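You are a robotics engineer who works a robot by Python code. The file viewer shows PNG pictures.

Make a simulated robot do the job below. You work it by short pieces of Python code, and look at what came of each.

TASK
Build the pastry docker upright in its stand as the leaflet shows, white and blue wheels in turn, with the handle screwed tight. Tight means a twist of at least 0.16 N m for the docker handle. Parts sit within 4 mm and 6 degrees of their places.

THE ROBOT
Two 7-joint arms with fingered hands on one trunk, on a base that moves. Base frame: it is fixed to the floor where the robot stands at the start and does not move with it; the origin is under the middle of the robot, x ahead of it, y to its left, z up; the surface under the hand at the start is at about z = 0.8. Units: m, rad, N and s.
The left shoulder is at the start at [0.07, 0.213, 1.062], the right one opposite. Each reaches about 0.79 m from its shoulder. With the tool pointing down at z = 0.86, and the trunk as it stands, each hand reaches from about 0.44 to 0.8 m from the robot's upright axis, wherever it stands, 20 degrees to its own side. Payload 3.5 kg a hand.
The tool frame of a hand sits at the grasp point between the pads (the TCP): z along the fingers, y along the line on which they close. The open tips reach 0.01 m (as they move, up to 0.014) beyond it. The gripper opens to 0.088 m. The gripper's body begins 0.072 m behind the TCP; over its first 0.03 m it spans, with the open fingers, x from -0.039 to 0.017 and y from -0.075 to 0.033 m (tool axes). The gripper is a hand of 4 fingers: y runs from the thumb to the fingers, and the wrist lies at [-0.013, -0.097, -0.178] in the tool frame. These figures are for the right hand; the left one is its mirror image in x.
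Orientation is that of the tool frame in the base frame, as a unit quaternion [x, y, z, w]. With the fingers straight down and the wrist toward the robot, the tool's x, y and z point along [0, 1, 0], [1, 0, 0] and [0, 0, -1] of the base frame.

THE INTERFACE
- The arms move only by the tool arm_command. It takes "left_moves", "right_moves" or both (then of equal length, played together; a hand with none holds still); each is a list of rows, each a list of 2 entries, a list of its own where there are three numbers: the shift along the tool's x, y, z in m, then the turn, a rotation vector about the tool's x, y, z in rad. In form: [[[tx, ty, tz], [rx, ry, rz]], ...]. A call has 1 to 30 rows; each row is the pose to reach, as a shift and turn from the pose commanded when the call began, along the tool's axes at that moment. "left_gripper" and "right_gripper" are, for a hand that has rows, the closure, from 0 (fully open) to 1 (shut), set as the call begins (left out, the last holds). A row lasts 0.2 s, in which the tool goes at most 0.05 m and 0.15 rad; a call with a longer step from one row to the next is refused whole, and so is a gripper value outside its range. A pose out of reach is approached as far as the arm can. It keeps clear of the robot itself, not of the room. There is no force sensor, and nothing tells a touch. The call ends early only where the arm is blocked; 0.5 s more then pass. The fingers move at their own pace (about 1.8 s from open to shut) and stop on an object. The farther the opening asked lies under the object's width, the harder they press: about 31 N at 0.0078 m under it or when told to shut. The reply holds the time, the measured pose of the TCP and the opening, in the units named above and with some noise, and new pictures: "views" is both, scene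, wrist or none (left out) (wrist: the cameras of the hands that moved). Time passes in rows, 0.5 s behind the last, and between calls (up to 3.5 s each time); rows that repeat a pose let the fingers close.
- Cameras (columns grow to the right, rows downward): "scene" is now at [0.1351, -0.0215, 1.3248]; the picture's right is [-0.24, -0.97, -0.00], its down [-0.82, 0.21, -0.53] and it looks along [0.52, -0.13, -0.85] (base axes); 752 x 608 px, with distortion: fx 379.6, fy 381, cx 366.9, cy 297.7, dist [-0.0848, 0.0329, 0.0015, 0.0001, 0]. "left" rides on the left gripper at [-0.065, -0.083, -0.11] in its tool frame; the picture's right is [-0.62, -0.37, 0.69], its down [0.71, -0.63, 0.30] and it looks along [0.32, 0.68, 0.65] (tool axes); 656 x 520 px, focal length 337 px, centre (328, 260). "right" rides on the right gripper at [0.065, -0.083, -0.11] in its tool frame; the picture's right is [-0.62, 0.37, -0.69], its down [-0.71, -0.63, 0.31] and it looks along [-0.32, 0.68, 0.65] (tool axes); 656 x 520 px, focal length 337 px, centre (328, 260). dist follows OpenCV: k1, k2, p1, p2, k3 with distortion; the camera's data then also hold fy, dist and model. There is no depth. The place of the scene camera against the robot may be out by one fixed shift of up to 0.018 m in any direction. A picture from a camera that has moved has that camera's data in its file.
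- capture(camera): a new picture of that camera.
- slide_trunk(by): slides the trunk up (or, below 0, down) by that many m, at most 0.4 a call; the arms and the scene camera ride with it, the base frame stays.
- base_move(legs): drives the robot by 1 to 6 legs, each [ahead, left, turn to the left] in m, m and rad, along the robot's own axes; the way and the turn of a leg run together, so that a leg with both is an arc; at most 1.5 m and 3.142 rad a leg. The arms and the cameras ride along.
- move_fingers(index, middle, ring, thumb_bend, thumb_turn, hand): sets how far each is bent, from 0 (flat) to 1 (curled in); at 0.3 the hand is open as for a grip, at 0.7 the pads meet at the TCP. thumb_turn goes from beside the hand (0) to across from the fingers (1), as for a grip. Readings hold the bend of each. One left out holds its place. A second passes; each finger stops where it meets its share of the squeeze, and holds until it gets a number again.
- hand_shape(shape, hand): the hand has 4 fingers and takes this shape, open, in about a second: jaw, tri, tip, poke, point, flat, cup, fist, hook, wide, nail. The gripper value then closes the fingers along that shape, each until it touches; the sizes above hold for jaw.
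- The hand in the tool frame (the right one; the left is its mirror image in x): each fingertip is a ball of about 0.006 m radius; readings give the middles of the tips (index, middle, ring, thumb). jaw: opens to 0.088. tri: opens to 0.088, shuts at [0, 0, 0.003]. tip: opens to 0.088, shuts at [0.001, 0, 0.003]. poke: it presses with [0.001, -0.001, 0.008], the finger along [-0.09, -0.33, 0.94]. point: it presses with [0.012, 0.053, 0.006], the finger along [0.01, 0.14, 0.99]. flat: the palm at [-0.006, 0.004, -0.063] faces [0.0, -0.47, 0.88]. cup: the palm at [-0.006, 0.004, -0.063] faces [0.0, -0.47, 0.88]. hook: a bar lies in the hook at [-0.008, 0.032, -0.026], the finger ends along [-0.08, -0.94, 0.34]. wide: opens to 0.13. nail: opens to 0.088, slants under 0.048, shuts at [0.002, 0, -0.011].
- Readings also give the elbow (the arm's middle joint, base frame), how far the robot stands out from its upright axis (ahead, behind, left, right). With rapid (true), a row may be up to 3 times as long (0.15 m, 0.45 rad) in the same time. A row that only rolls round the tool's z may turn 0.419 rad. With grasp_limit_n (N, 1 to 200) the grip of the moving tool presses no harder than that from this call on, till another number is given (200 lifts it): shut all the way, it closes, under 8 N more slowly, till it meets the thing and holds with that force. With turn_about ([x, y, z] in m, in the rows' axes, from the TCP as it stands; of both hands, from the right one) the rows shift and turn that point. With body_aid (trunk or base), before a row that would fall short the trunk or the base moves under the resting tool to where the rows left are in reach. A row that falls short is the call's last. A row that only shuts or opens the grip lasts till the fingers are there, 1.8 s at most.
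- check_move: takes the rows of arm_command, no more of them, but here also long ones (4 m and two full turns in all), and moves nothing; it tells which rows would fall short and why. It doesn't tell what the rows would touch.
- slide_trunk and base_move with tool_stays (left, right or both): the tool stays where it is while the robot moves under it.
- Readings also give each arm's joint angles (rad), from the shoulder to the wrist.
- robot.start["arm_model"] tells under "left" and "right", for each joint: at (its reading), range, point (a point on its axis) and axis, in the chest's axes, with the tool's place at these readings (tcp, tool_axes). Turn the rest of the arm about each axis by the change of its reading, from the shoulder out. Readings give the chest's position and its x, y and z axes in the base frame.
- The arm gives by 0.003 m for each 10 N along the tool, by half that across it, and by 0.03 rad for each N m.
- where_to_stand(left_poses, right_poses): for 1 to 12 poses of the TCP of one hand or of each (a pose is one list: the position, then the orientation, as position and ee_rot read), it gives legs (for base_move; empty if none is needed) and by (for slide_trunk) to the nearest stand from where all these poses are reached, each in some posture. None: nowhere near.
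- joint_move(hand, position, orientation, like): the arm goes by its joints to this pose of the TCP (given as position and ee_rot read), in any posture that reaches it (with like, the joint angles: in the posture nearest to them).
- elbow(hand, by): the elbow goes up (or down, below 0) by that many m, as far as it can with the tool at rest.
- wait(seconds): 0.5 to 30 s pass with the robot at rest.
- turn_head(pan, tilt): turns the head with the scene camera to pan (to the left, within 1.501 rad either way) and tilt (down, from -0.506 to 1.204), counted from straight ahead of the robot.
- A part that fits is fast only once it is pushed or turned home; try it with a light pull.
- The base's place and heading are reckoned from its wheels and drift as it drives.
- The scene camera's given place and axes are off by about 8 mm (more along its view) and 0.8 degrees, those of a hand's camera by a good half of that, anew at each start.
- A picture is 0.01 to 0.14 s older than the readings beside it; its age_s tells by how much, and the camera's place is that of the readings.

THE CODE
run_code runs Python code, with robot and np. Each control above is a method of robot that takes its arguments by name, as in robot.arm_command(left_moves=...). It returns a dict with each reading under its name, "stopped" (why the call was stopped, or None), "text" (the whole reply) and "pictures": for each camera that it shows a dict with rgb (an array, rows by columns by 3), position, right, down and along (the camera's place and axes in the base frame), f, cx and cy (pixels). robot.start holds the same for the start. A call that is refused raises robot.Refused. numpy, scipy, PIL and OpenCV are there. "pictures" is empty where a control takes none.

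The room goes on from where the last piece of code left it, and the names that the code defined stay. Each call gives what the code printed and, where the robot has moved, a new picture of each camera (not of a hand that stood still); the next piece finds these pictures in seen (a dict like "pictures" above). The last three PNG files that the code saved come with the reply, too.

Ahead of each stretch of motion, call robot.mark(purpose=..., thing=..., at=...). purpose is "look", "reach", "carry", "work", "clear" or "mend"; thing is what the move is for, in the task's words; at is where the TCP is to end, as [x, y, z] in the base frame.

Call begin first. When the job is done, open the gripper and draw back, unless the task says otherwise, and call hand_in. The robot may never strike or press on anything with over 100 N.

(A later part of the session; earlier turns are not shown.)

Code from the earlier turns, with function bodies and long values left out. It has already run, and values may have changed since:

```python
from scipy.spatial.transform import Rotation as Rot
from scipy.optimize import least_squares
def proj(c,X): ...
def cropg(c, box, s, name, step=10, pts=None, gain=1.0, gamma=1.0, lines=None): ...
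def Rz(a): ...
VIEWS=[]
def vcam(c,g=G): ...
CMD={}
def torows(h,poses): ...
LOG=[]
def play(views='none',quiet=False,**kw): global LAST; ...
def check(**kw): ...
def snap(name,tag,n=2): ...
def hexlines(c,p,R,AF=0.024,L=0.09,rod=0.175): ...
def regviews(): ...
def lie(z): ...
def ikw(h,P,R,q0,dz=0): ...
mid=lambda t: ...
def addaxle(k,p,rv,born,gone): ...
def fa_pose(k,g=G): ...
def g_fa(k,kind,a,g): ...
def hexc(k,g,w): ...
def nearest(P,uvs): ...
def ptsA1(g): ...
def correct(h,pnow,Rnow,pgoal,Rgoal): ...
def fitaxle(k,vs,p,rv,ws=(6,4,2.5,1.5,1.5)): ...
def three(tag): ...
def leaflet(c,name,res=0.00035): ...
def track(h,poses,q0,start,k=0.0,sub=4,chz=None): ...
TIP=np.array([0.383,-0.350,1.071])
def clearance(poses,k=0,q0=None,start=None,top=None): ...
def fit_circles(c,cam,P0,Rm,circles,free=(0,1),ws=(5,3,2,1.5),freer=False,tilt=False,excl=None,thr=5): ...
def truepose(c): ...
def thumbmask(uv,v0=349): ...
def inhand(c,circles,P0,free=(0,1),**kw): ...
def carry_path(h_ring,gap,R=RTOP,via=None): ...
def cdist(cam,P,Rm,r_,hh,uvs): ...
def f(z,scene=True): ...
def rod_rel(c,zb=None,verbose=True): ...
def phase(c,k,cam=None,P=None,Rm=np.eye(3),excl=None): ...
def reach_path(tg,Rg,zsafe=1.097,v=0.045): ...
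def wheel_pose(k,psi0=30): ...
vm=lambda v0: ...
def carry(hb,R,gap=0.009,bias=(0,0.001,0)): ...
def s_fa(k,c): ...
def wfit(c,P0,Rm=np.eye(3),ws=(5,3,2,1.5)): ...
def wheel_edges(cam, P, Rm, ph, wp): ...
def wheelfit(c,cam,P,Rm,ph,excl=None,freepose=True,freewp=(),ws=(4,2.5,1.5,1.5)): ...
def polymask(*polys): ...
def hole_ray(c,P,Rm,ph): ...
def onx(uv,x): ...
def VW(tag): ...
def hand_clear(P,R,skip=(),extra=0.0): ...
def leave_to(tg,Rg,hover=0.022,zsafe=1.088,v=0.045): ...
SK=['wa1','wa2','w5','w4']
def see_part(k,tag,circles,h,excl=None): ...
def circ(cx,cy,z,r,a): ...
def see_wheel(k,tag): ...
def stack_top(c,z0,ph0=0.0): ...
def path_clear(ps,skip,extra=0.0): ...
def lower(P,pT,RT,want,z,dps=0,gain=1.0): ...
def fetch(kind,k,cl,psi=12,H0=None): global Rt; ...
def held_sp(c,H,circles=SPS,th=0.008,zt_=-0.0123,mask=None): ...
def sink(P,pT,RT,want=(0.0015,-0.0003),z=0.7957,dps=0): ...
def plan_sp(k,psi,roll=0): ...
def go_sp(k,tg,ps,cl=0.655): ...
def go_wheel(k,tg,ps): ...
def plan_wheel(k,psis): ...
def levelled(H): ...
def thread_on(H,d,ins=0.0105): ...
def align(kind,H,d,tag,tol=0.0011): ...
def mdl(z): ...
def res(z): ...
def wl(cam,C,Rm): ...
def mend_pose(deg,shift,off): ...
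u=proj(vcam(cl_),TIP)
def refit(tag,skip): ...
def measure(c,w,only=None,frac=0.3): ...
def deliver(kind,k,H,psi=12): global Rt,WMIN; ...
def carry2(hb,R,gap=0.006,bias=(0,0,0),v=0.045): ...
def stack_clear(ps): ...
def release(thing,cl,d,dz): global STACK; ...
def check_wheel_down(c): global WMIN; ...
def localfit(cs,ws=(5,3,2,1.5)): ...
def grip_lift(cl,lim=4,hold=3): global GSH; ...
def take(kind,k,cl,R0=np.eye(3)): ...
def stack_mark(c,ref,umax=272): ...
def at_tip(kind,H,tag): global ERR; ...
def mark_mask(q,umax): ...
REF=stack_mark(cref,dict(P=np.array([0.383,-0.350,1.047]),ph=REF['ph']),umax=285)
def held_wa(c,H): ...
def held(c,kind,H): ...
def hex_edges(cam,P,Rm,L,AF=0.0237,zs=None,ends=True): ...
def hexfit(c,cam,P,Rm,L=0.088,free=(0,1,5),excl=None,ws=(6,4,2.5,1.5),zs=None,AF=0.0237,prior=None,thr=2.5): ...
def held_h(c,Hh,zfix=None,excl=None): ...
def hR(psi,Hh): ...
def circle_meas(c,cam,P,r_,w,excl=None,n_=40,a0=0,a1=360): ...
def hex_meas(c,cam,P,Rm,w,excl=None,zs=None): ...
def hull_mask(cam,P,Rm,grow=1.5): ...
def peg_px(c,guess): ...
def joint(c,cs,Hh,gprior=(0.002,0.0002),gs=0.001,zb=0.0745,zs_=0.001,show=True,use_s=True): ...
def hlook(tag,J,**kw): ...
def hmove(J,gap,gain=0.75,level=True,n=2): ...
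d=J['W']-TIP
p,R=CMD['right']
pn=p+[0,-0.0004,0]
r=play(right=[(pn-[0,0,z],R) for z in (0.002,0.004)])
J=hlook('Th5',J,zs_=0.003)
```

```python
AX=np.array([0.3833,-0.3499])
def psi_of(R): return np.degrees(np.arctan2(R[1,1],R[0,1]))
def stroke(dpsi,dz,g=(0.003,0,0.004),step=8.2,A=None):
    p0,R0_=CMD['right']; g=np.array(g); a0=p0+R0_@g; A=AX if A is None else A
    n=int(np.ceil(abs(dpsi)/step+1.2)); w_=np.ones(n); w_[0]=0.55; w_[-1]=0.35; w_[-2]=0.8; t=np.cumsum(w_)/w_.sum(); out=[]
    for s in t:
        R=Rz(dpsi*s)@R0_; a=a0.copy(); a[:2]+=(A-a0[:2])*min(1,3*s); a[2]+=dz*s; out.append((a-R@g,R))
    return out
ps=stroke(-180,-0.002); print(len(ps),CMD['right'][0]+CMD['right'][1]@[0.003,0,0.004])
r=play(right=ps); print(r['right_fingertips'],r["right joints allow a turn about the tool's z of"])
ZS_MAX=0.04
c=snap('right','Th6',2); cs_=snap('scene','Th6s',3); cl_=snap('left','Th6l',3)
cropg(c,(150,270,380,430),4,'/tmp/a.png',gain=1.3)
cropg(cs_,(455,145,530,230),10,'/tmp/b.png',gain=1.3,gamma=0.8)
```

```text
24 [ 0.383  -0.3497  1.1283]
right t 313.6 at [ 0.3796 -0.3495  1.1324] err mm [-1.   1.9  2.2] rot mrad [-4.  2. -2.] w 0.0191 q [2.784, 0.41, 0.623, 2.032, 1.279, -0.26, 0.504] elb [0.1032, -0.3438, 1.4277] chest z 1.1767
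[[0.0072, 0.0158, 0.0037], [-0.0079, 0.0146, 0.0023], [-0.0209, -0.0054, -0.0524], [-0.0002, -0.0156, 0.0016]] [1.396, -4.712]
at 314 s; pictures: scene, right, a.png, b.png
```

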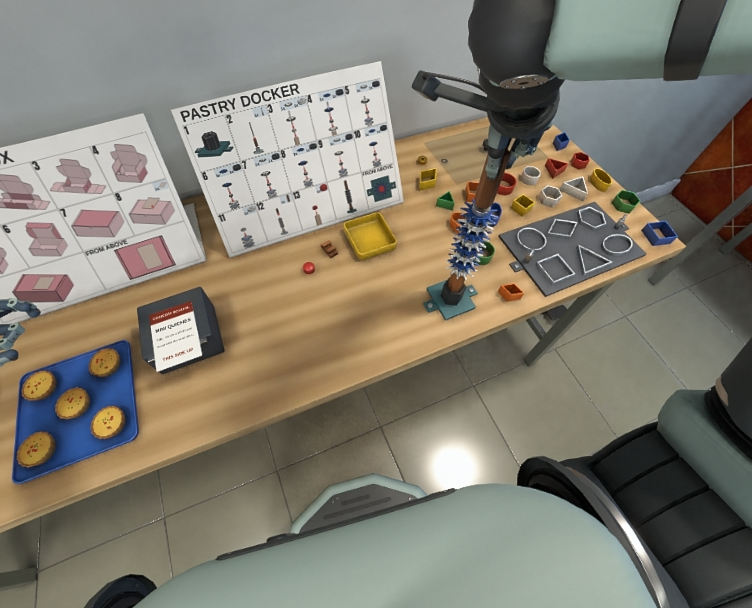

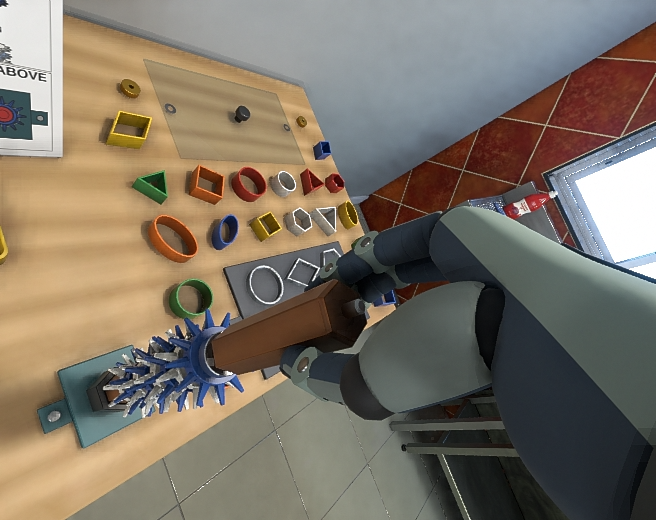

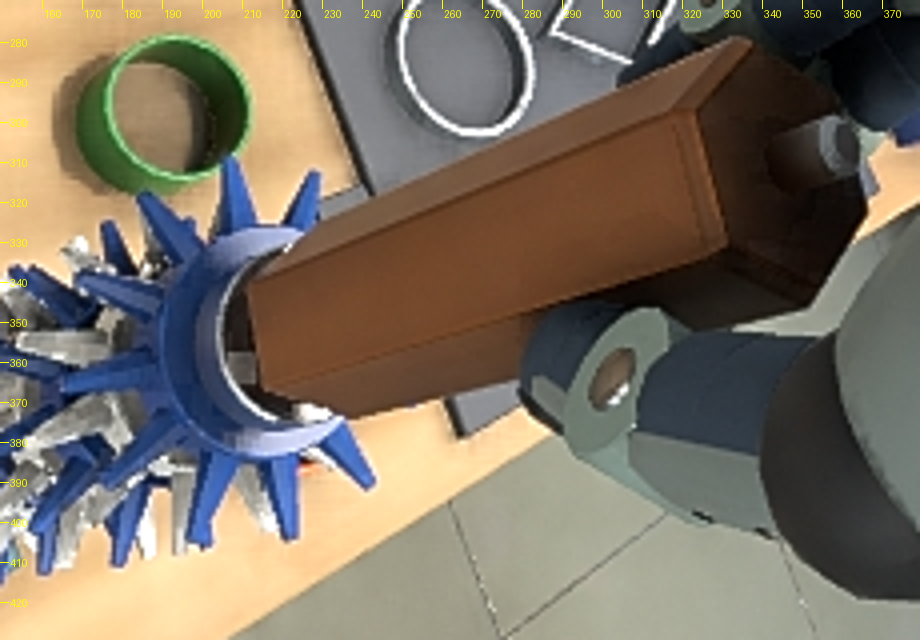

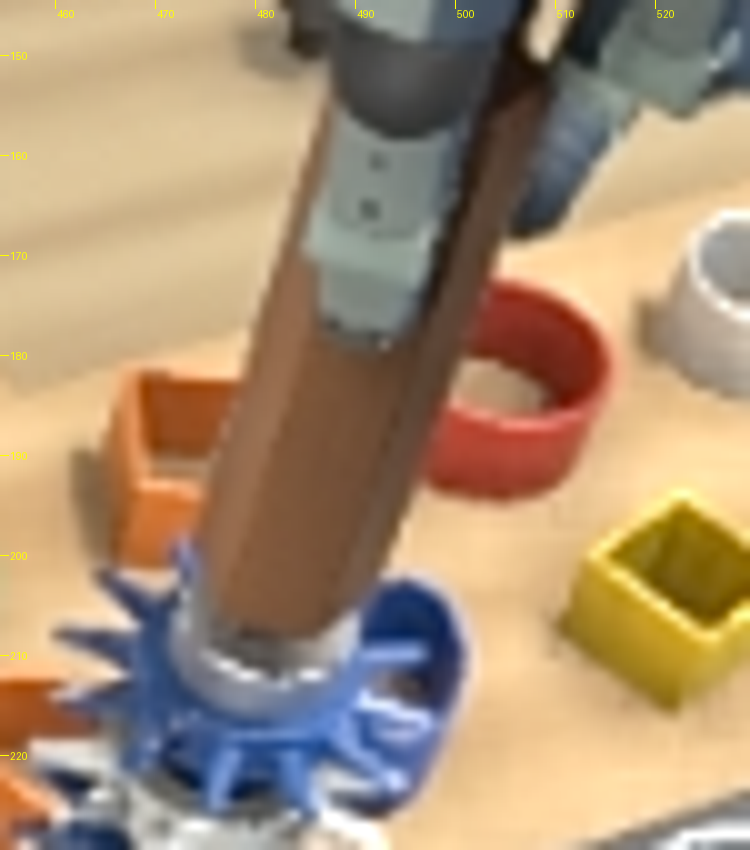

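```python
TM=polymask([(300,245),(400,200),(460,300),(450,470),(262,470),(266,362),(282,342),(310,338),(330,348),(352,340),(366,325),(366,300),(340,272),(318,284),(300,296)])
WREF=dict(P=np.array([0.3828,-0.3494,1.047]),ph=REF['ph'])
def hstate(c,yaw0,h0=1.062,show=None):
    c['skip']=tuple(SK+['A7']); localfit([c]); q=vcam(c); pT,RT=truepose(c)
    P=np.array([TIP[0],TIP[1],h0]); Rm=Rz(yaw0); hm=hull_mask(q,P,Rm,4)
    Pw,_,ph,_,e1,pp=wheelfit(c,q,WREF['P'],np.diag([1,-1,-1.]),WREF['ph'],excl=lambda uv:hm(uv)|(uv[:,0]>250),freepose=False,ws=(5,3,2,1.5))
    dl=Pw-WREF['P']; z=np.zeros(6); P=P+dl
    un=lambda z:(P+z[:3],Rm@Rot.from_rotvec(z[3:6]*[10,10,70]).as_matrix())
    for w in (7,4,2.5,1.5):
        P1,R1=un(z); A1=hex_meas(c,q,P1,R1,w,excl=TM); pg=peg_px(c,proj(q,P1+R1[:,2]*0.0965))
        def res(z):
            P1,R1=un(z); return np.r_[((proj(q,A1[0]@R1.T+P1)-A1[1])*A1[2]).sum(1),1.0*(proj(q,P1+R1[:,2]*0.0965)-pg),0.5*z[:2]/0.0004,0.5*R1[:2,2]/0.008]
        s=least_squares(res,z,loss='cauchy',f_scale=0.6,x_scale=0.001); z=s.x
    P1,R1=un(z); yaw=np.degrees(np.arctan2(R1[1,0],R1[0,0])); Pt=RT.T@(P1-pT); Rt_=RT.T@R1; g=Pt+Rt_[:,2]*(Pt[2]-0.004)/-Rt_[2,2]
    print(' psi',round(psi_of(RT),1),'handle z',round(P1[2],4),'yaw',round(yaw%60,1),'lean',np.round(np.degrees(R1[:2,2]),1),'stack shift',np.round(1000*dl[:2],1),'wheel ph',round(np.degrees(ph),1),'| tool bottom z',round(1000*Pt[2],1),'grip',np.round(1000*g[:2],1),'corner',round(np.degrees(np.arctan2(Rt_[1,0],Rt_[0,0]))%60,1),'e',round(e1,2),round(np.median(np.abs(s.fun)),2),'pT-cmd',np.round(1000*(pT-CMD['right'][0]),1))
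    if show: cropg(c,(150,270,380,430),4,show,gain=1.3,pts=np.vstack([pp,A1[1],[pg]]),lines=hexlines(q,P1+R1[:,2]*0.088,R1,0.0238,0.088,0.009))
    return dict(z=P1[2],yaw=yaw,g=g,P=P1,R=R1,pT=pT,RT=RT,ph=ph)
for t_ in ('Th3','Th4','Th5'): hstate(VW(t_),38,1.067 if t_=='Th3' else 1.062)
S_=hstate(c,46,show='/tmp/a.png')
u=proj(vcam(cl_),TIP); cropg(cl_,(int(u[0])-30,int(u[1])-30,int(u[0])+30,int(u[1])+30),12,'/tmp/b.png',gain=1.3,gamma=0.8)
```

```text
psi 120.1 handle z 1.0675 yaw 37.8 lean [ 1.8 -0.9] stack shift [ 1.4 -0.7] wheel ph 8.6 | tool bottom z 75.7 grip [ 3.1 -0.5] corner 52.3 e 0.26 0.24 pT-cmd [ 7.6  2.6 12.8]
code162:19: RuntimeWarning: invalid value encountered in scalar divide
  return np.array([u0+(w_*xx).sum()/w_.sum(),v0+(w_*yy).sum()/w_.sum()])
Traceback (most recent call last):
  File "code168", line 18, in <module>
    for t_ in ('Th3','Th4','Th5'): hstate(VW(t_),38,1.067 if t_=='Th3' else 1.062)
                                   ~~~~~~^^^^^^^^^^^^^^^^^^^^^^^^^^^^^^^^^^^^^^^^^
  File "code168", line 13, in hstate
    s=least_squares(res,z,loss='cauchy',f_scale=0.6,x_scale=0.001); z=s.x
ValueError: Residuals are not finite in the initial point.
at 314 s; pictures: none, as the robot has not moved
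```

```python
def peg_px(c,guess):
    g=np.asarray(c['rgb'],float); u=np.array(guess,float)
    for i in range(2):
        u0,v0=np.round(u).astype(int); p=g[v0-10:v0+11,u0-10:u0+11]
        if p.shape[:2]!=(21,21): return None
        w_=((p[...,2]>0.85*p[...,0])&(p.mean(2)>55))*1.0; yy,xx=np.mgrid[-10:11,-10:11]; w_*=(xx**2+yy**2<60)
        if w_.sum()<20: return None
        u=np.array([u0+(w_*xx).sum()/w_.sum(),v0+(w_*yy).sum()/w_.sum()])
    return u
def hstate(c,yaw0,h0=1.062,show=None,usepeg=False):
    c['skip']=tuple(SK+['A7']); localfit([c]); q=vcam(c); pT,RT=truepose(c)
    P=np.array([TIP[0],TIP[1],h0]); Rm=Rz(yaw0); hm=hull_mask(q,P,Rm,4); best=None
    for dph in (0,-0.12,0.12):
        o=wheelfit(c,q,WREF['P'],np.diag([1,-1,-1.]),WREF['ph']+dph,excl=lambda uv:hm(uv)|(uv[:,0]>250),freepose=False,ws=(4,3,2,1.5))
        if best is None or o[4]/len(o[5])<best[4]/len(best[5]): best=o
    Pw,_,ph,_,e1,pp=best
    dl=Pw-WREF['P']; z=np.zeros(6); P=P+dl
    un=lambda z:(P+z[:3],Rm@Rot.from_rotvec(z[3:6]*[10,10,70]).as_matrix())
    for w in (7,4,2.5,1.5):
        P1,R1=un(z); A1=hex_meas(c,q,P1,R1,w,excl=TM); pg=peg_px(c,proj(q,P1+R1[:,2]*0.0965)) if usepeg else None
        def res(z):
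            P1,R1=un(z); return np.r_[((proj(q,A1[0]@R1.T+P1)-A1[1])*A1[2]).sum(1),(proj(q,P1+R1[:,2]*0.0965)-pg) if pg is not None else [],0.5*z[:2]/0.0004,0.5*R1[:2,2]/0.008]
        s=least_squares(res,z,loss='cauchy',f_scale=0.6,x_scale=0.001); z=s.x
    P1,R1=un(z); yaw=np.degrees(np.arctan2(R1[1,0],R1[0,0])); Pt=RT.T@(P1-pT); Rt_=RT.T@R1; g=Pt+Rt_[:,2]*(Pt[2]-0.004)/-Rt_[2,2]
    print(' psi',round(psi_of(RT),1),'handle z',round(P1[2],4),'yaw',round(yaw%60,1),'lean',np.round(np.degrees(R1[:2,2]),1),'stack shift',np.round(1000*dl[:2],1),'wheel ph',round(np.degrees(ph),1),'| tool bottom z',round(1000*Pt[2],1),'grip',np.round(1000*g[:2],1),'corner',round(np.degrees(np.arctan2(Rt_[1,0],Rt_[0,0]))%60,1),'e',round(e1,2),round(np.median(np.abs(s.fun)),2),'pT',np.round(pT,4))
    if show: cropg(c,(150,270,380,430),4,show,gain=1.3,pts=np.vstack([pp,A1[1]]),lines=hexlines(q,P1+R1[:,2]*0.088,R1,0.0238,0.088,0.009))
    return dict(z=P1[2],yaw=yaw,g=g,P=P1,R=R1,pT=pT,RT=RT,ph=ph)
for t_ in ('Th3','Th4','Th5'): hstate(VW(t_),38,1.067 if t_=='Th3' else 1.062,show='/tmp/c.png')
S_=hstate(c,46,show='/tmp/a.png')
u=proj(vcam(cl_),TIP); cropg(cl_,(int(u[0])-30,int(u[1])-30,int(u[0])+30,int(u[1])+30),12,'/tmp/b.png',gain=1.3,gamma=0.8)
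```

```text
psi 120.1 handle z 1.0691 yaw 38.0 lean [1.9 0. ] stack shift [ 1.4 -0.7] wheel ph 8.7 | tool bottom z 74.1 grip [ 2.9 -0.2] corner 52.2 e 0.26 0.24 pT [ 0.3881 -0.3487  1.143 ]
 psi 120.0 handle z 1.0527 yaw 38.6 lean [-0.3  0.2] stack shift [0.7 0.3] wheel ph 8.6 | tool bottom z 84.9 grip [3.1 0.1] corner 51.4 e 0.3 0.24 pT [ 0.3856 -0.3476  1.1375]
 psi 120.1 handle z 1.0653 yaw 39.3 lean [-0.3 -0.1] stack shift [0.4 0.2] wheel ph 8.4 | tool bottom z 68.7 grip [ 4.  -0.4] corner 50.8 e 0.25 0.2 pT [ 0.3858 -0.3474  1.134 ]
 psi -60.0 handle z 1.0546 yaw 47.7 lean [0.3 0.2] stack shift [1.9 1.1] wheel ph 11.4 | tool bottom z 76.7 grip [3.9 0.2] corner 42.3 e 0.32 0.32 pT [ 0.3809 -0.3502  1.1312]
at 314 s; pictures: c.png, a.png, b.png
```

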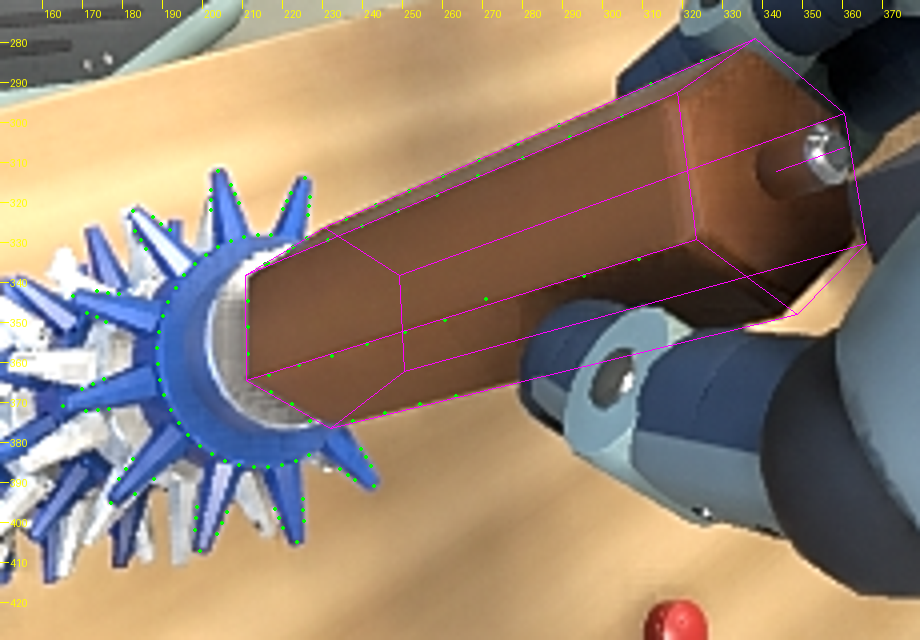

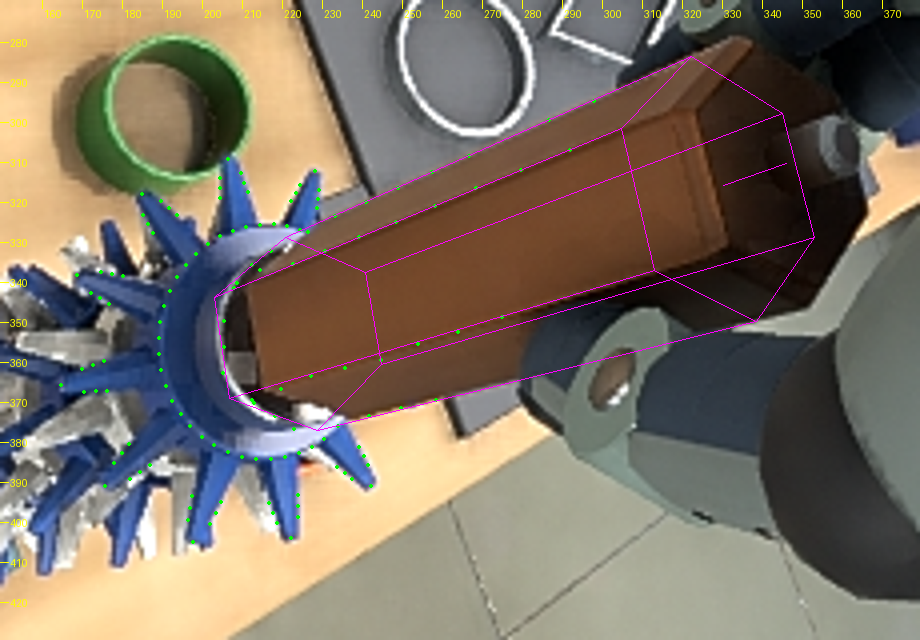

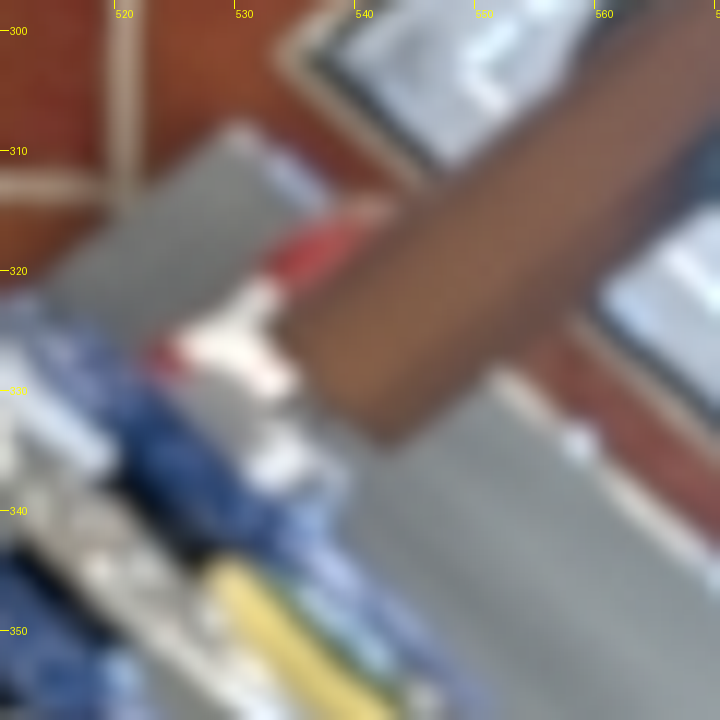

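```python
import inspect
c=snap('right','U0',2); cl=snap('left','U0l',2); cs=snap('scene','U0s',2)
from PIL import Image
Image.fromarray(np.asarray(c['rgb']).astype(np.uint8)).save('/tmp/a.png');Image.fromarray(np.asarray(cl['rgb']).astype(np.uint8)).save('/tmp/b.png');Image.fromarray(np.asarray(cs['rgb']).astype(np.uint8)).save('/tmp/c.png')
```

```text
at 314 s; pictures: a.png, b.png, c.png
```

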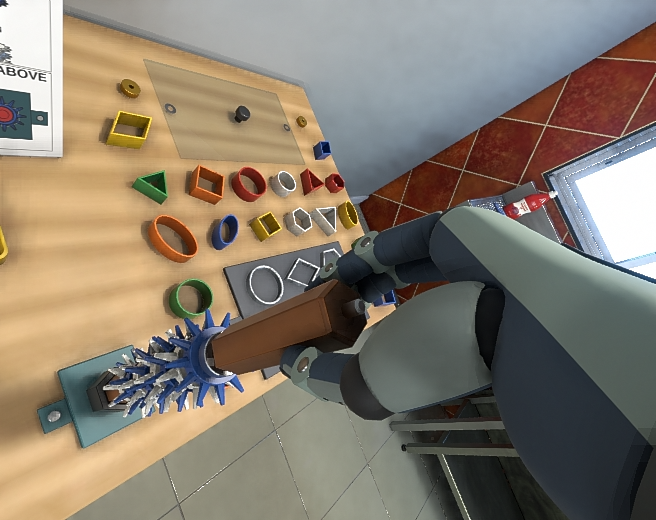

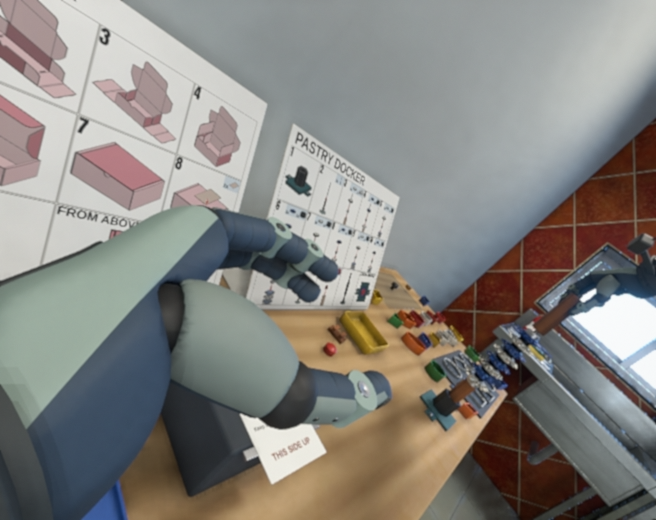

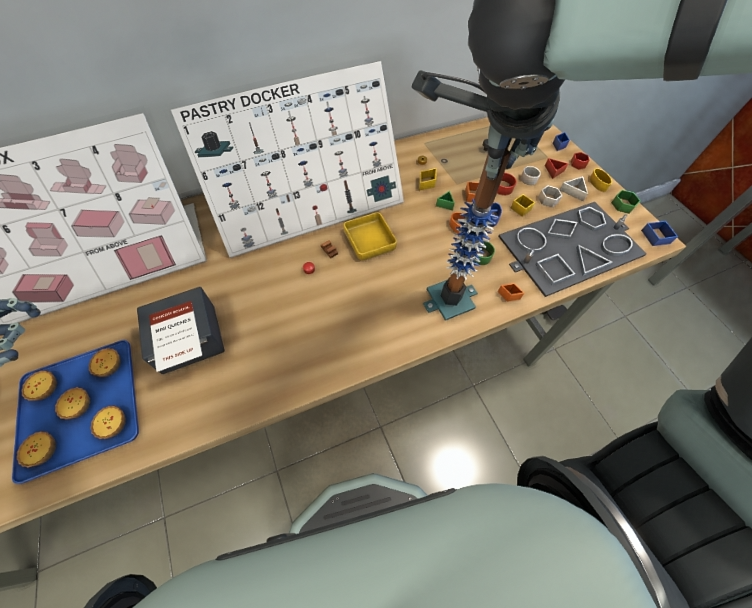

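```python
H=hstate(c,47,1.061,show='/tmp/a.png',usepeg=True)
p0,R0_=CMD['right']
for d in (180,210,240,270):
    ps=stroke(d,0.005)
    print(d,clearance(ps,0.3,top=np.array([*AX,1.06]))[0])
ps=stroke(260,0.005,step=20); check(right=ps)
ps=stroke(-70,0,step=10); check(right=ps); print(clearance(ps,0.3,top=np.array([*AX,1.06]))[0])
print({j:robot.start['arm_model']['right'][j] if False else None for j in []}, robot.start['arm_model']['right'])
```

```text
 psi -60.0 handle z 1.0627 yaw 48.0 lean [0.3 1.5] stack shift [1.9 1.1] wheel ph 11.4 | tool bottom z 68.6 grip [ 4.5 -0.6] corner 42.0 e 0.33 0.22 pT [ 0.3809 -0.3502  1.1312]
180 min arm-axle 0.266, end q [ 2.46  0.39  0.22  1.22  0.42 -1.74 -2.63] elbow [ 0.18 -0.36  1.37] margin 0.10 err 0.0002
210 min arm-axle 0.266, end q [ 2.42  0.23  0.04  1.17 -0.05 -1.9  -2.75] elbow [ 0.2  -0.32  1.37] margin 0.09 err 0.0002
240 min arm-axle 0.266, end q [ 2.41  0.09 -0.11  1.18 -0.56 -1.93 -2.82] elbow [ 0.21 -0.29  1.38] margin 0.08 err 0.0002
270 min arm-axle 0.266, end q [ 2.4  -0.09 -0.36  1.2  -1.23 -1.82 -2.81] elbow [ 0.22 -0.24  1.38] margin 0.08 err 0.0002
right hand would fall short: row 10, 11, 12, 13, 14, 15 (row 10: the arm would meet the robot's body; short by 0.001 m and 1.833 rad; another posture of the arm reaches the last pose; with body_aid the robot looks for a place from which the rows are in reach)
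right fingertips at the last pose, as now bent (base frame): [[0.369, -0.359, 1.132], [0.366, -0.344, 1.133], [0.38, -0.324, 1.187], [0.397, -0.341, 1.133]]
every row is in reach
right fingertips at the last pose, as now bent (base frame): [[0.375, -0.364, 1.127], [0.365, -0.353, 1.128], [0.367, -0.328, 1.182], [0.39, -0.335, 1.128]]
min arm-axle 0.266, end q [ 2.47 -0.27  0.01  1.39  1.32 -1.25  1.03] elbow [ 0.21 -0.18  1.38] margin 0.10 err 0.0002
{} {'at': [2.78886, -0.18204, -1.12748, 2.04832, -1.0259, -0.3543, -0.26738], 'range': [[-1.15192, 2.96706], [-0.40143, 2.56563], [-2.56563, 2.56563], [0.03491, 2.51327], [-1.46608, 1.46608], [-2.00713, 2.00713], [-3.00197, 3.00197]], 'point': [[0.0674, -0.1446, 0.0004], [0.0674, -0.2121, 0.0005], [0.0973, -0.196, 0.0822], [0.1803, -0.1841, 0.2732], [0.2511, -0.3846, 0.2044], [0.3113, -0.3913, 0.165], [0.3446, -0.3913, 0.1212]], 'axis': [[0.0, -1.0, 0.0008], [0.9392, -0.0003, -0.3433], [0.3376, 0.1818, 0.9236], [0.8218, 0.4215, -0.3833], [-0.5108, 0.2469, -0.8235], [-0.21, -0.9647, -0.1589], [0.6048, -0.0004, -0.7964]], 'slides': [False, False, False, False, False, False, False], 'tcp': [0.4089, -0.3788, -0.0125], 'tool_axes': [[-0.0005, 1.0, -0.0009], [1.0, 0.0005, 0.0037], [0.0037, -0.0009, -1.0]]}
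at 314 s; pictures: scene, a.png
```

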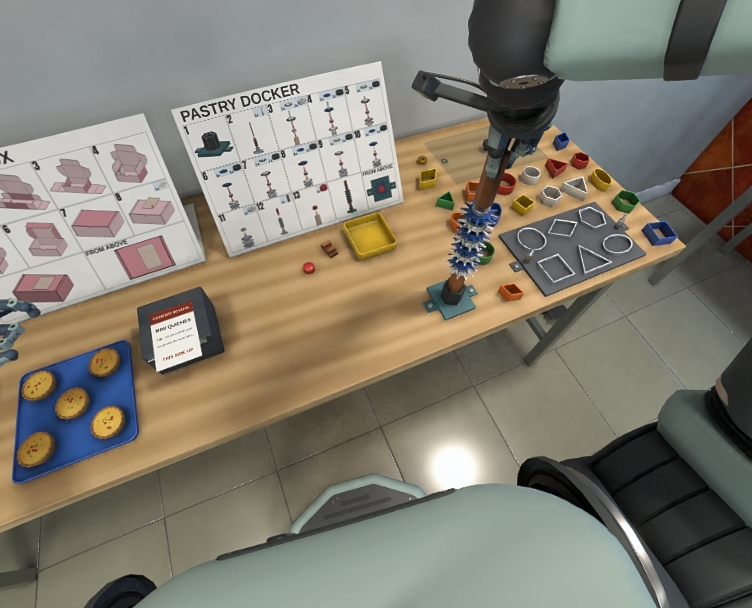

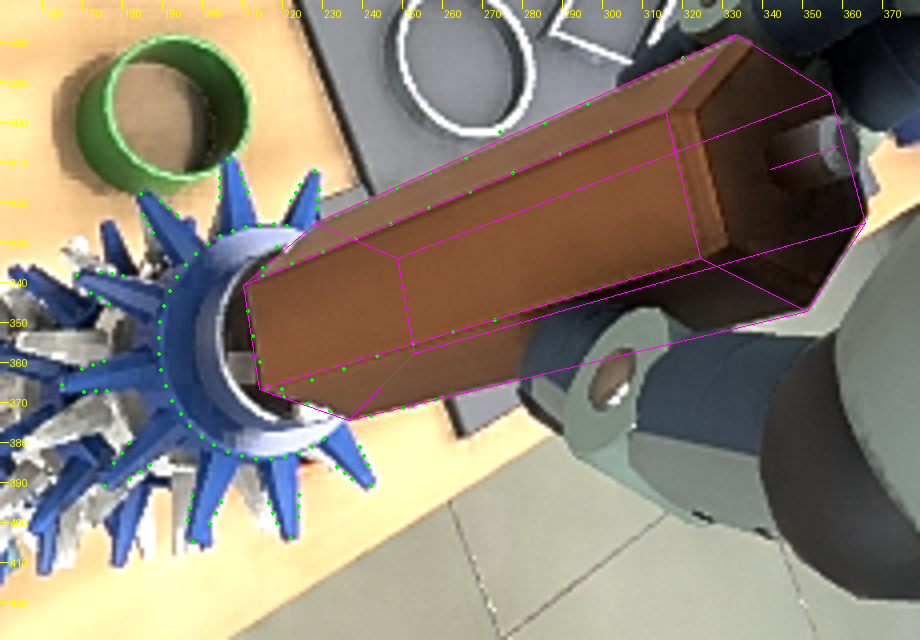

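```python
for d in (130,150,170,180,192):
    ps=stroke(d,0.005); print(d,len(ps)); r=robot.check_move(right_moves=torows('right',ps)); print(r['text'].split('\n')[0])
ps=stroke(192,0.005,step=15); r=robot.check_move(right_moves=torows('right',ps)); print(r['text'].split('\n')[0])
for h,cm,r in LOG[-8:]:
    print(h,np.round(cm[0],4),round(psi_of(cm[1]),1),r['right_joint angles'],r['right_elbow'],r['time_s'])
```

```text
130 18
every row is in reach
150 20
every row is in reach
170 22
every row is in reach
180 24
every row is in reach
192 25
right hand would fall short: row 23, 24, 25 (row 23: the arm would meet the robot's body; short by 0.0 m and 1.833 rad; another posture of the arm reaches the last pose; with body_aid the robot looks for a place from which the rows are in reach)
right hand would fall short: row 13, 14 (row 13: the arm would meet the robot's body; short by 0.0 m and 1.763 rad; another posture of the arm reaches the last pose; with body_aid the robot looks for a place from which the rows are in reach)
right [ 0.5474 -0.1613  0.8755] -18.2 [1.744, 0.154, 1.033, 1.368, 1.0, 0.372, -0.164] [0.2869, -0.2931, 1.2139] 297.5
right [ 0.5486 -0.1613  0.8895] -18.2 [1.773, 0.159, 1.042, 1.377, 1.018, 0.349, -0.164] [0.2841, -0.2916, 1.2217] 299.4
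right [ 0.385  -0.349   1.1587] 120.0 [2.539, 0.412, 0.195, 1.241, 0.298, -1.758, -2.512] [0.1591, -0.3647, 1.3837] 304.3
right [ 0.3878 -0.3479  1.15  ] 120.0 [2.498, 0.408, 0.208, 1.211, 0.297, -1.772, -2.503] [0.1688, -0.3663, 1.377] 305.2
right [ 0.3869 -0.3483  1.1417] 120.0 [2.492, 0.415, 0.208, 1.229, 0.293, -1.747, -2.505] [0.1661, -0.3691, 1.3747] 306.5
right [ 0.3857 -0.3478  1.1362] 120.0 [2.494, 0.422, 0.208, 1.253, 0.291, -1.726, -2.505] [0.1673, -0.3706, 1.3767] 307.5
right [ 0.3857 -0.3482  1.1322] 120.0 [2.491, 0.424, 0.209, 1.26, 0.29, -1.716, -2.505] [0.1651, -0.3708, 1.3725] 308.3
right [ 0.3806 -0.3514  1.1302] -60.0 [2.784, 0.41, 0.623, 2.032, 1.279, -0.26, 0.504] [0.1032, -0.3438, 1.4277] 313.6
at 314 s; pictures: scene
```

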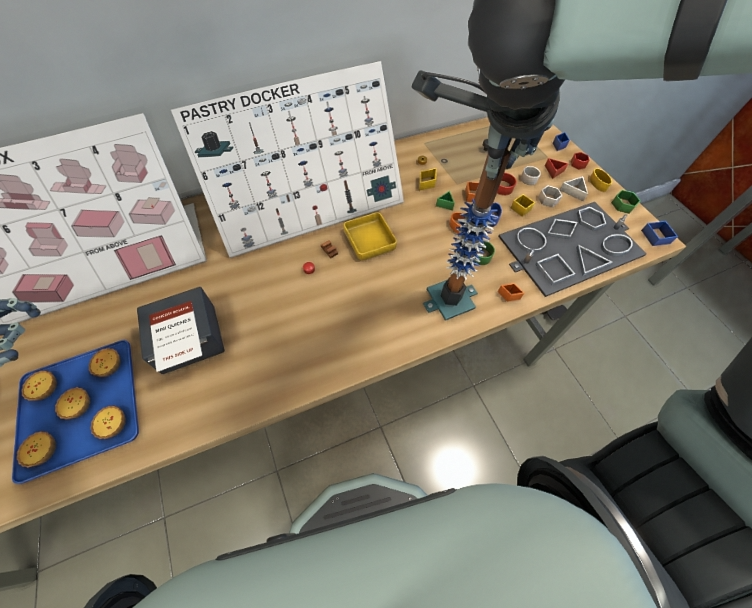

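```python
ps=stroke(-60,-0.0004,g=(0.0035,0,0.004))
robot.mark(purpose='work',thing='docker handle',at=[float(x) for x in ps[-1][0]])
r=play(right=ps)
c=snap('right','U1',2); cs=snap('scene','U1s',3); cl=snap('left','U1l',3)
H=hstate(c,-12,1.061,show='/tmp/a.png',usepeg=True)
print(r['right_bend'],r['right_fingertips'])
def strip(tags,box,s,name,gain=1.3,gamma=0.8):
    ims=[cropg(VW(t),box,s,None,gain=gain,gamma=gamma) for t in tags]
    W_=Image.new('RGB',(sum(i.width for i in ims),ims[0].height)); x=0
    for i in ims: W_.paste(i,(x,0)); x+=i.width
    W_.save(name)
strip(['Th5s','U0s','U1s'],(462,170,512,230),9,'/tmp/b.png')
strip(['U0l','U1l'],(510,295,570,355),9,'/tmp/c.png')
```

```text
right t 316.6 at [ 0.379  -0.3476  1.1309] err mm [-1.2  0.4  1.1] rot mrad [-2.  1.  3.] w 0.0198 q [2.581, -0.199, 0.131, 1.552, 1.223, -1.075, 1.07] elb [0.1827, -0.1906, 1.4064] chest z 1.1771
 psi -119.9 handle z 1.0645 yaw 50.1 lean [1.  0.1] stack shift [ 1.4 -0.4] wheel ph 12.1 | tool bottom z 67.3 grip [ 4.4 -1.6] corner 40.0 e 0.3 0.35 pT [ 0.3809 -0.3486  1.1318]
[0.61, 0.63, 0.97, 0.61, 1.0] [[0.0077, 0.0161, 0.0043], [-0.0066, 0.0135, 0.0033], [-0.0212, -0.0043, -0.0493], [-0.0005, -0.0169, 0.0015]]
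at 317 s; pictures: scene, right, a.png, b.png, c.png
```

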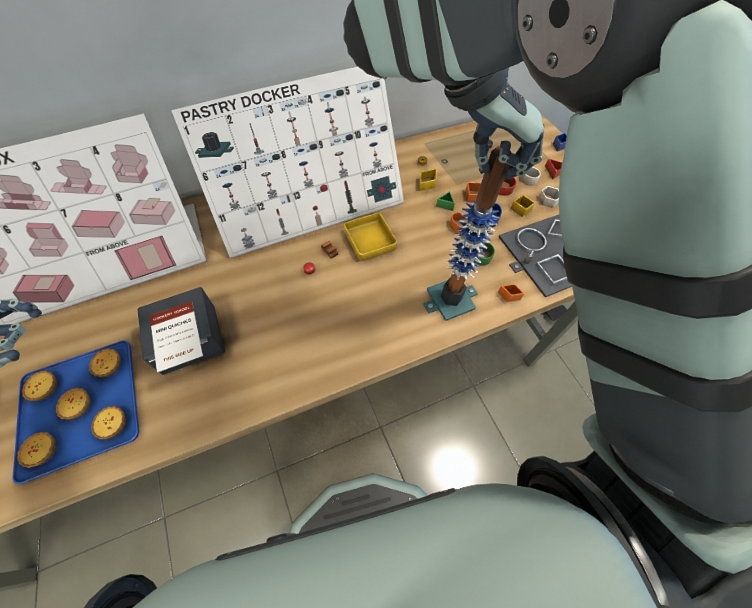

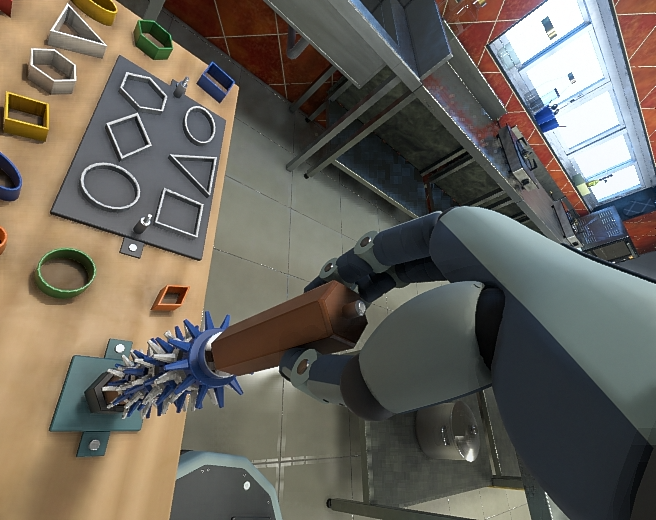

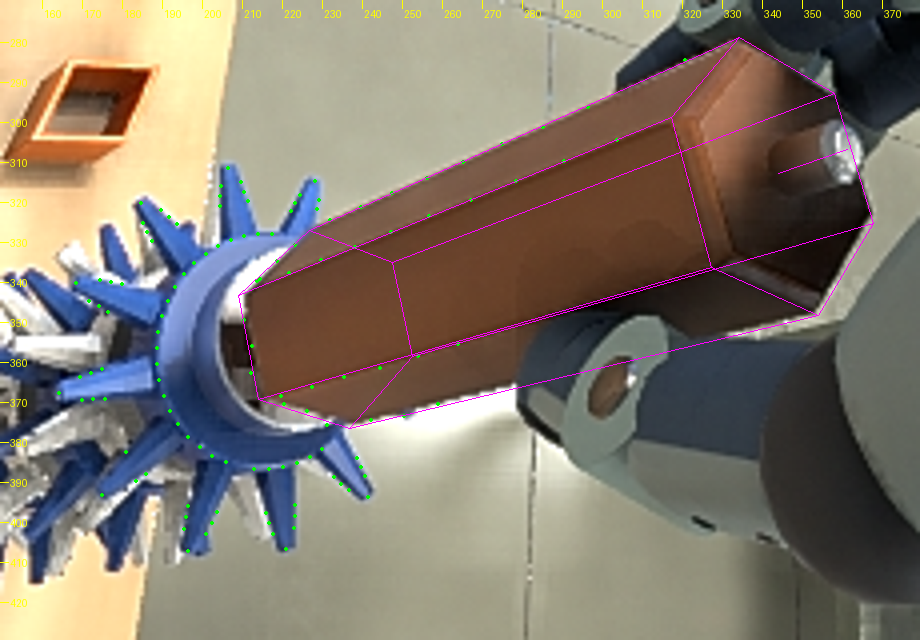

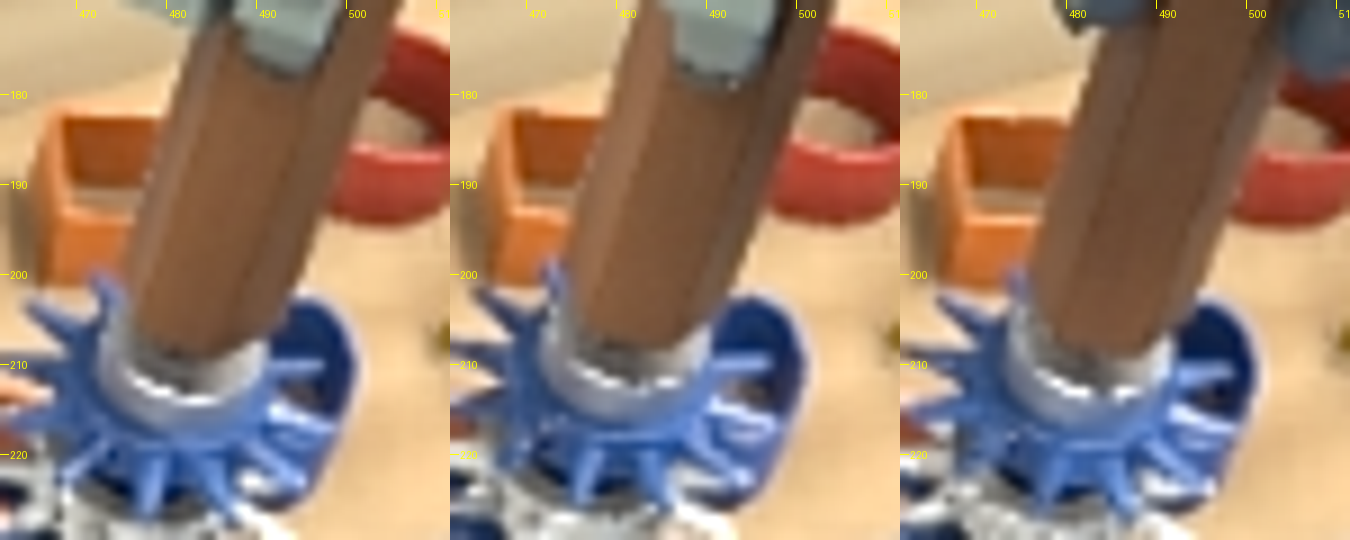

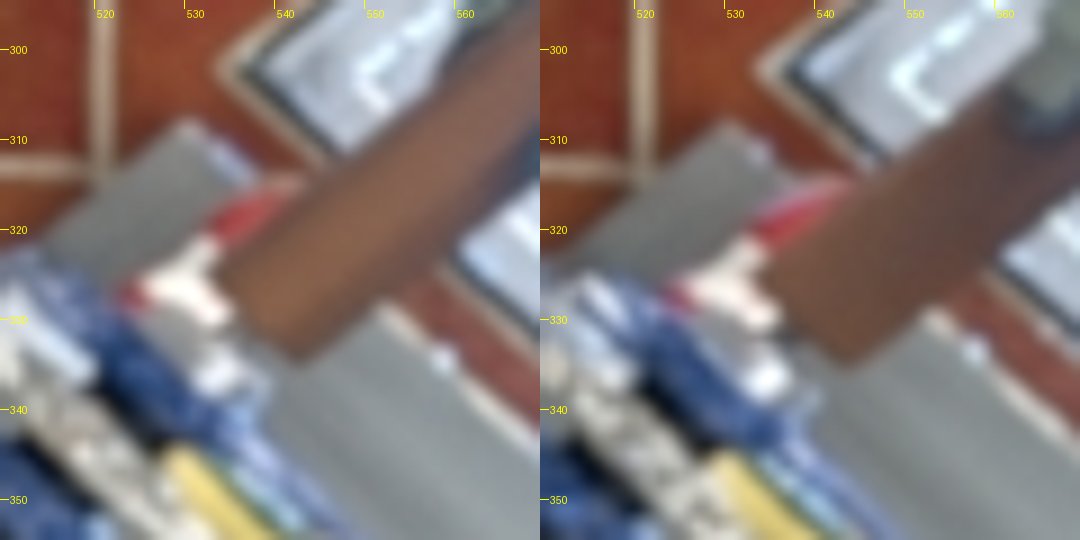

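```python
cs=VW('U1s')
# step 12 panel in the scene picture
cropg(cs,(225,175,385,255),7,'/tmp/a.png')
d=cs['along']+cs['right']*(283-cs['cx'])/380+cs['down']*(215-cs['cy'])/381
P12=cs['position']+d*((0.86-cs['position'][2])/d[2]); print(P12)
out=[]
for v in VIEWS:
    try:
        x=P12-np.array(v['position']); z=x@v['along']
        if z<=0: continue
        u=v['cx']+v['f']*(x@v['right'])/z; w=v['cy']+v['f']*(x@v['down'])/z
        h_,w_=np.asarray(v['rgb']).shape[:2]
        if 20<u<w_-20 and 20<w<h_-20: out.append((round(z/v['f']*1000,2),v['tag'],v['name'],round(u),round(w)))
    except Exception as e: pass
out.sort(); print(out[:25])
```

```text
[ 0.6832 -0.0985  0.86  ]
[(np.float64(0.42), 'axgrip', 'left', 327, 32), (np.float64(0.42), 'axgrip2', 'left', 328, 31), (np.float64(0.49), 'axgrip3', 'left', 297, 73), (np.float64(0.51), 'axgrip4', 'left', 286, 56), (np.float64(0.52), 'axhover', 'left', 398, 98), (np.float64(0.52), 'axhover2', 'left', 397, 101), (np.float64(0.53), 'axdown', 'left', 280, 64), (np.float64(0.6), 'Rh2', 'right', 263, 77), (np.float64(0.6), 'Rwab', 'right', 619, 445), (np.float64(0.62), 'Gh', 'right', 247, 89), (np.float64(0.62), 'wa2grip', 'right', 552, 375), (np.float64(0.63), 'Gwa', 'right', 592, 444), (np.float64(0.64), 'Rwa', 'right', 569, 443), (np.float64(0.67), 'wa2hover', 'right', 496, 381), (np.float64(0.69), 'Rs3b', 'right', 476, 96), (np.float64(0.71), 'Rh1', 'right', 221, 123), (np.float64(0.72), 'Gs3', 'right', 460, 107), (np.float64(0.74), 'Rs1b', 'right', 569, 289), (np.float64(0.74), 'Rs2b', 'right', 521, 180), (np.float64(0.74), 'Rs3', 'right', 438, 118), (np.float64(0.76), 'Gs1', 'right', 551, 291), (np.float64(0.77), 'Gs2', 'right', 506, 186), (np.float64(0.78), 'Rs1', 'right', 536, 293), (np.float64(0.79), 'Rs2', 'right',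 489, 194), (np.float64(0.81), 'Rb4b', 'right', 461, 33)]
at 317 s; pictures: a.png
```

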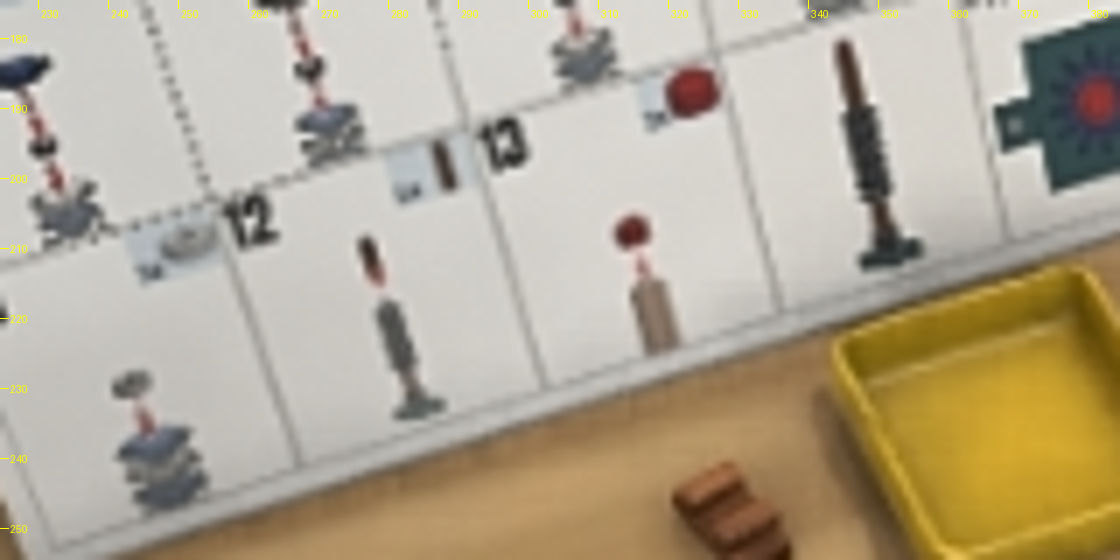

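```python
cropg(VW('Rh1'),(100,0,400,200),4,'/tmp/a.png',step=20)
cropg(VW('Rh2'),(130,0,430,200),4,'/tmp/b.png',step=20)
cropg(VW('axhover'),(250,0,550,200),4,'/tmp/c.png',step=20)
print([v['tag'] for v in VIEWS][:80])
```

```text
['start', 'start', 'start', 'up', 'up', 'up', 'based', 'based', 'based', 'axhover', 'stand', 'axhover', 'axhover2', 'axgrip', 'axgrip', 'axgrip', 'axgrip2', 'axgrip2', 'axgrip3', 'axgrip3', 'axgrip4', 'axgrip4', 'axdown', 'axdown', 'tri', 'tri2', 'tri3', 'tri4', 'mid', 'mid', 'above', 'above', 'above', 'rim', 'rim', 'rim', 'in1', 'in1', 'in1', 'in2', 'in2', 'in2', 'in3', 'in3', 'in3', 'in4', 'in4', 'in4', 'in5', 'in5', 'in5', 'tip1', 'tip1', 'tip1', 'wa2hover', 'wa2grip', 'wa2top', 'wa2top', 'wa2top2', 'wa2top2', 'wa2top3', 'wa2top3', 'wa2top4', 'wa2rel', 'wa2rel', 'w4near', 'w4grip', 'w4top', 'w4fell', 'w5near', 'w5grip', 'w5grip2', 'w5grip3', 'w5grip4', 'nail', 'nail', 'Rn2', 'Rn3', 'Rn4', 'Rn5']
at 317 s; pictures: a.png, b.png, c.png
```

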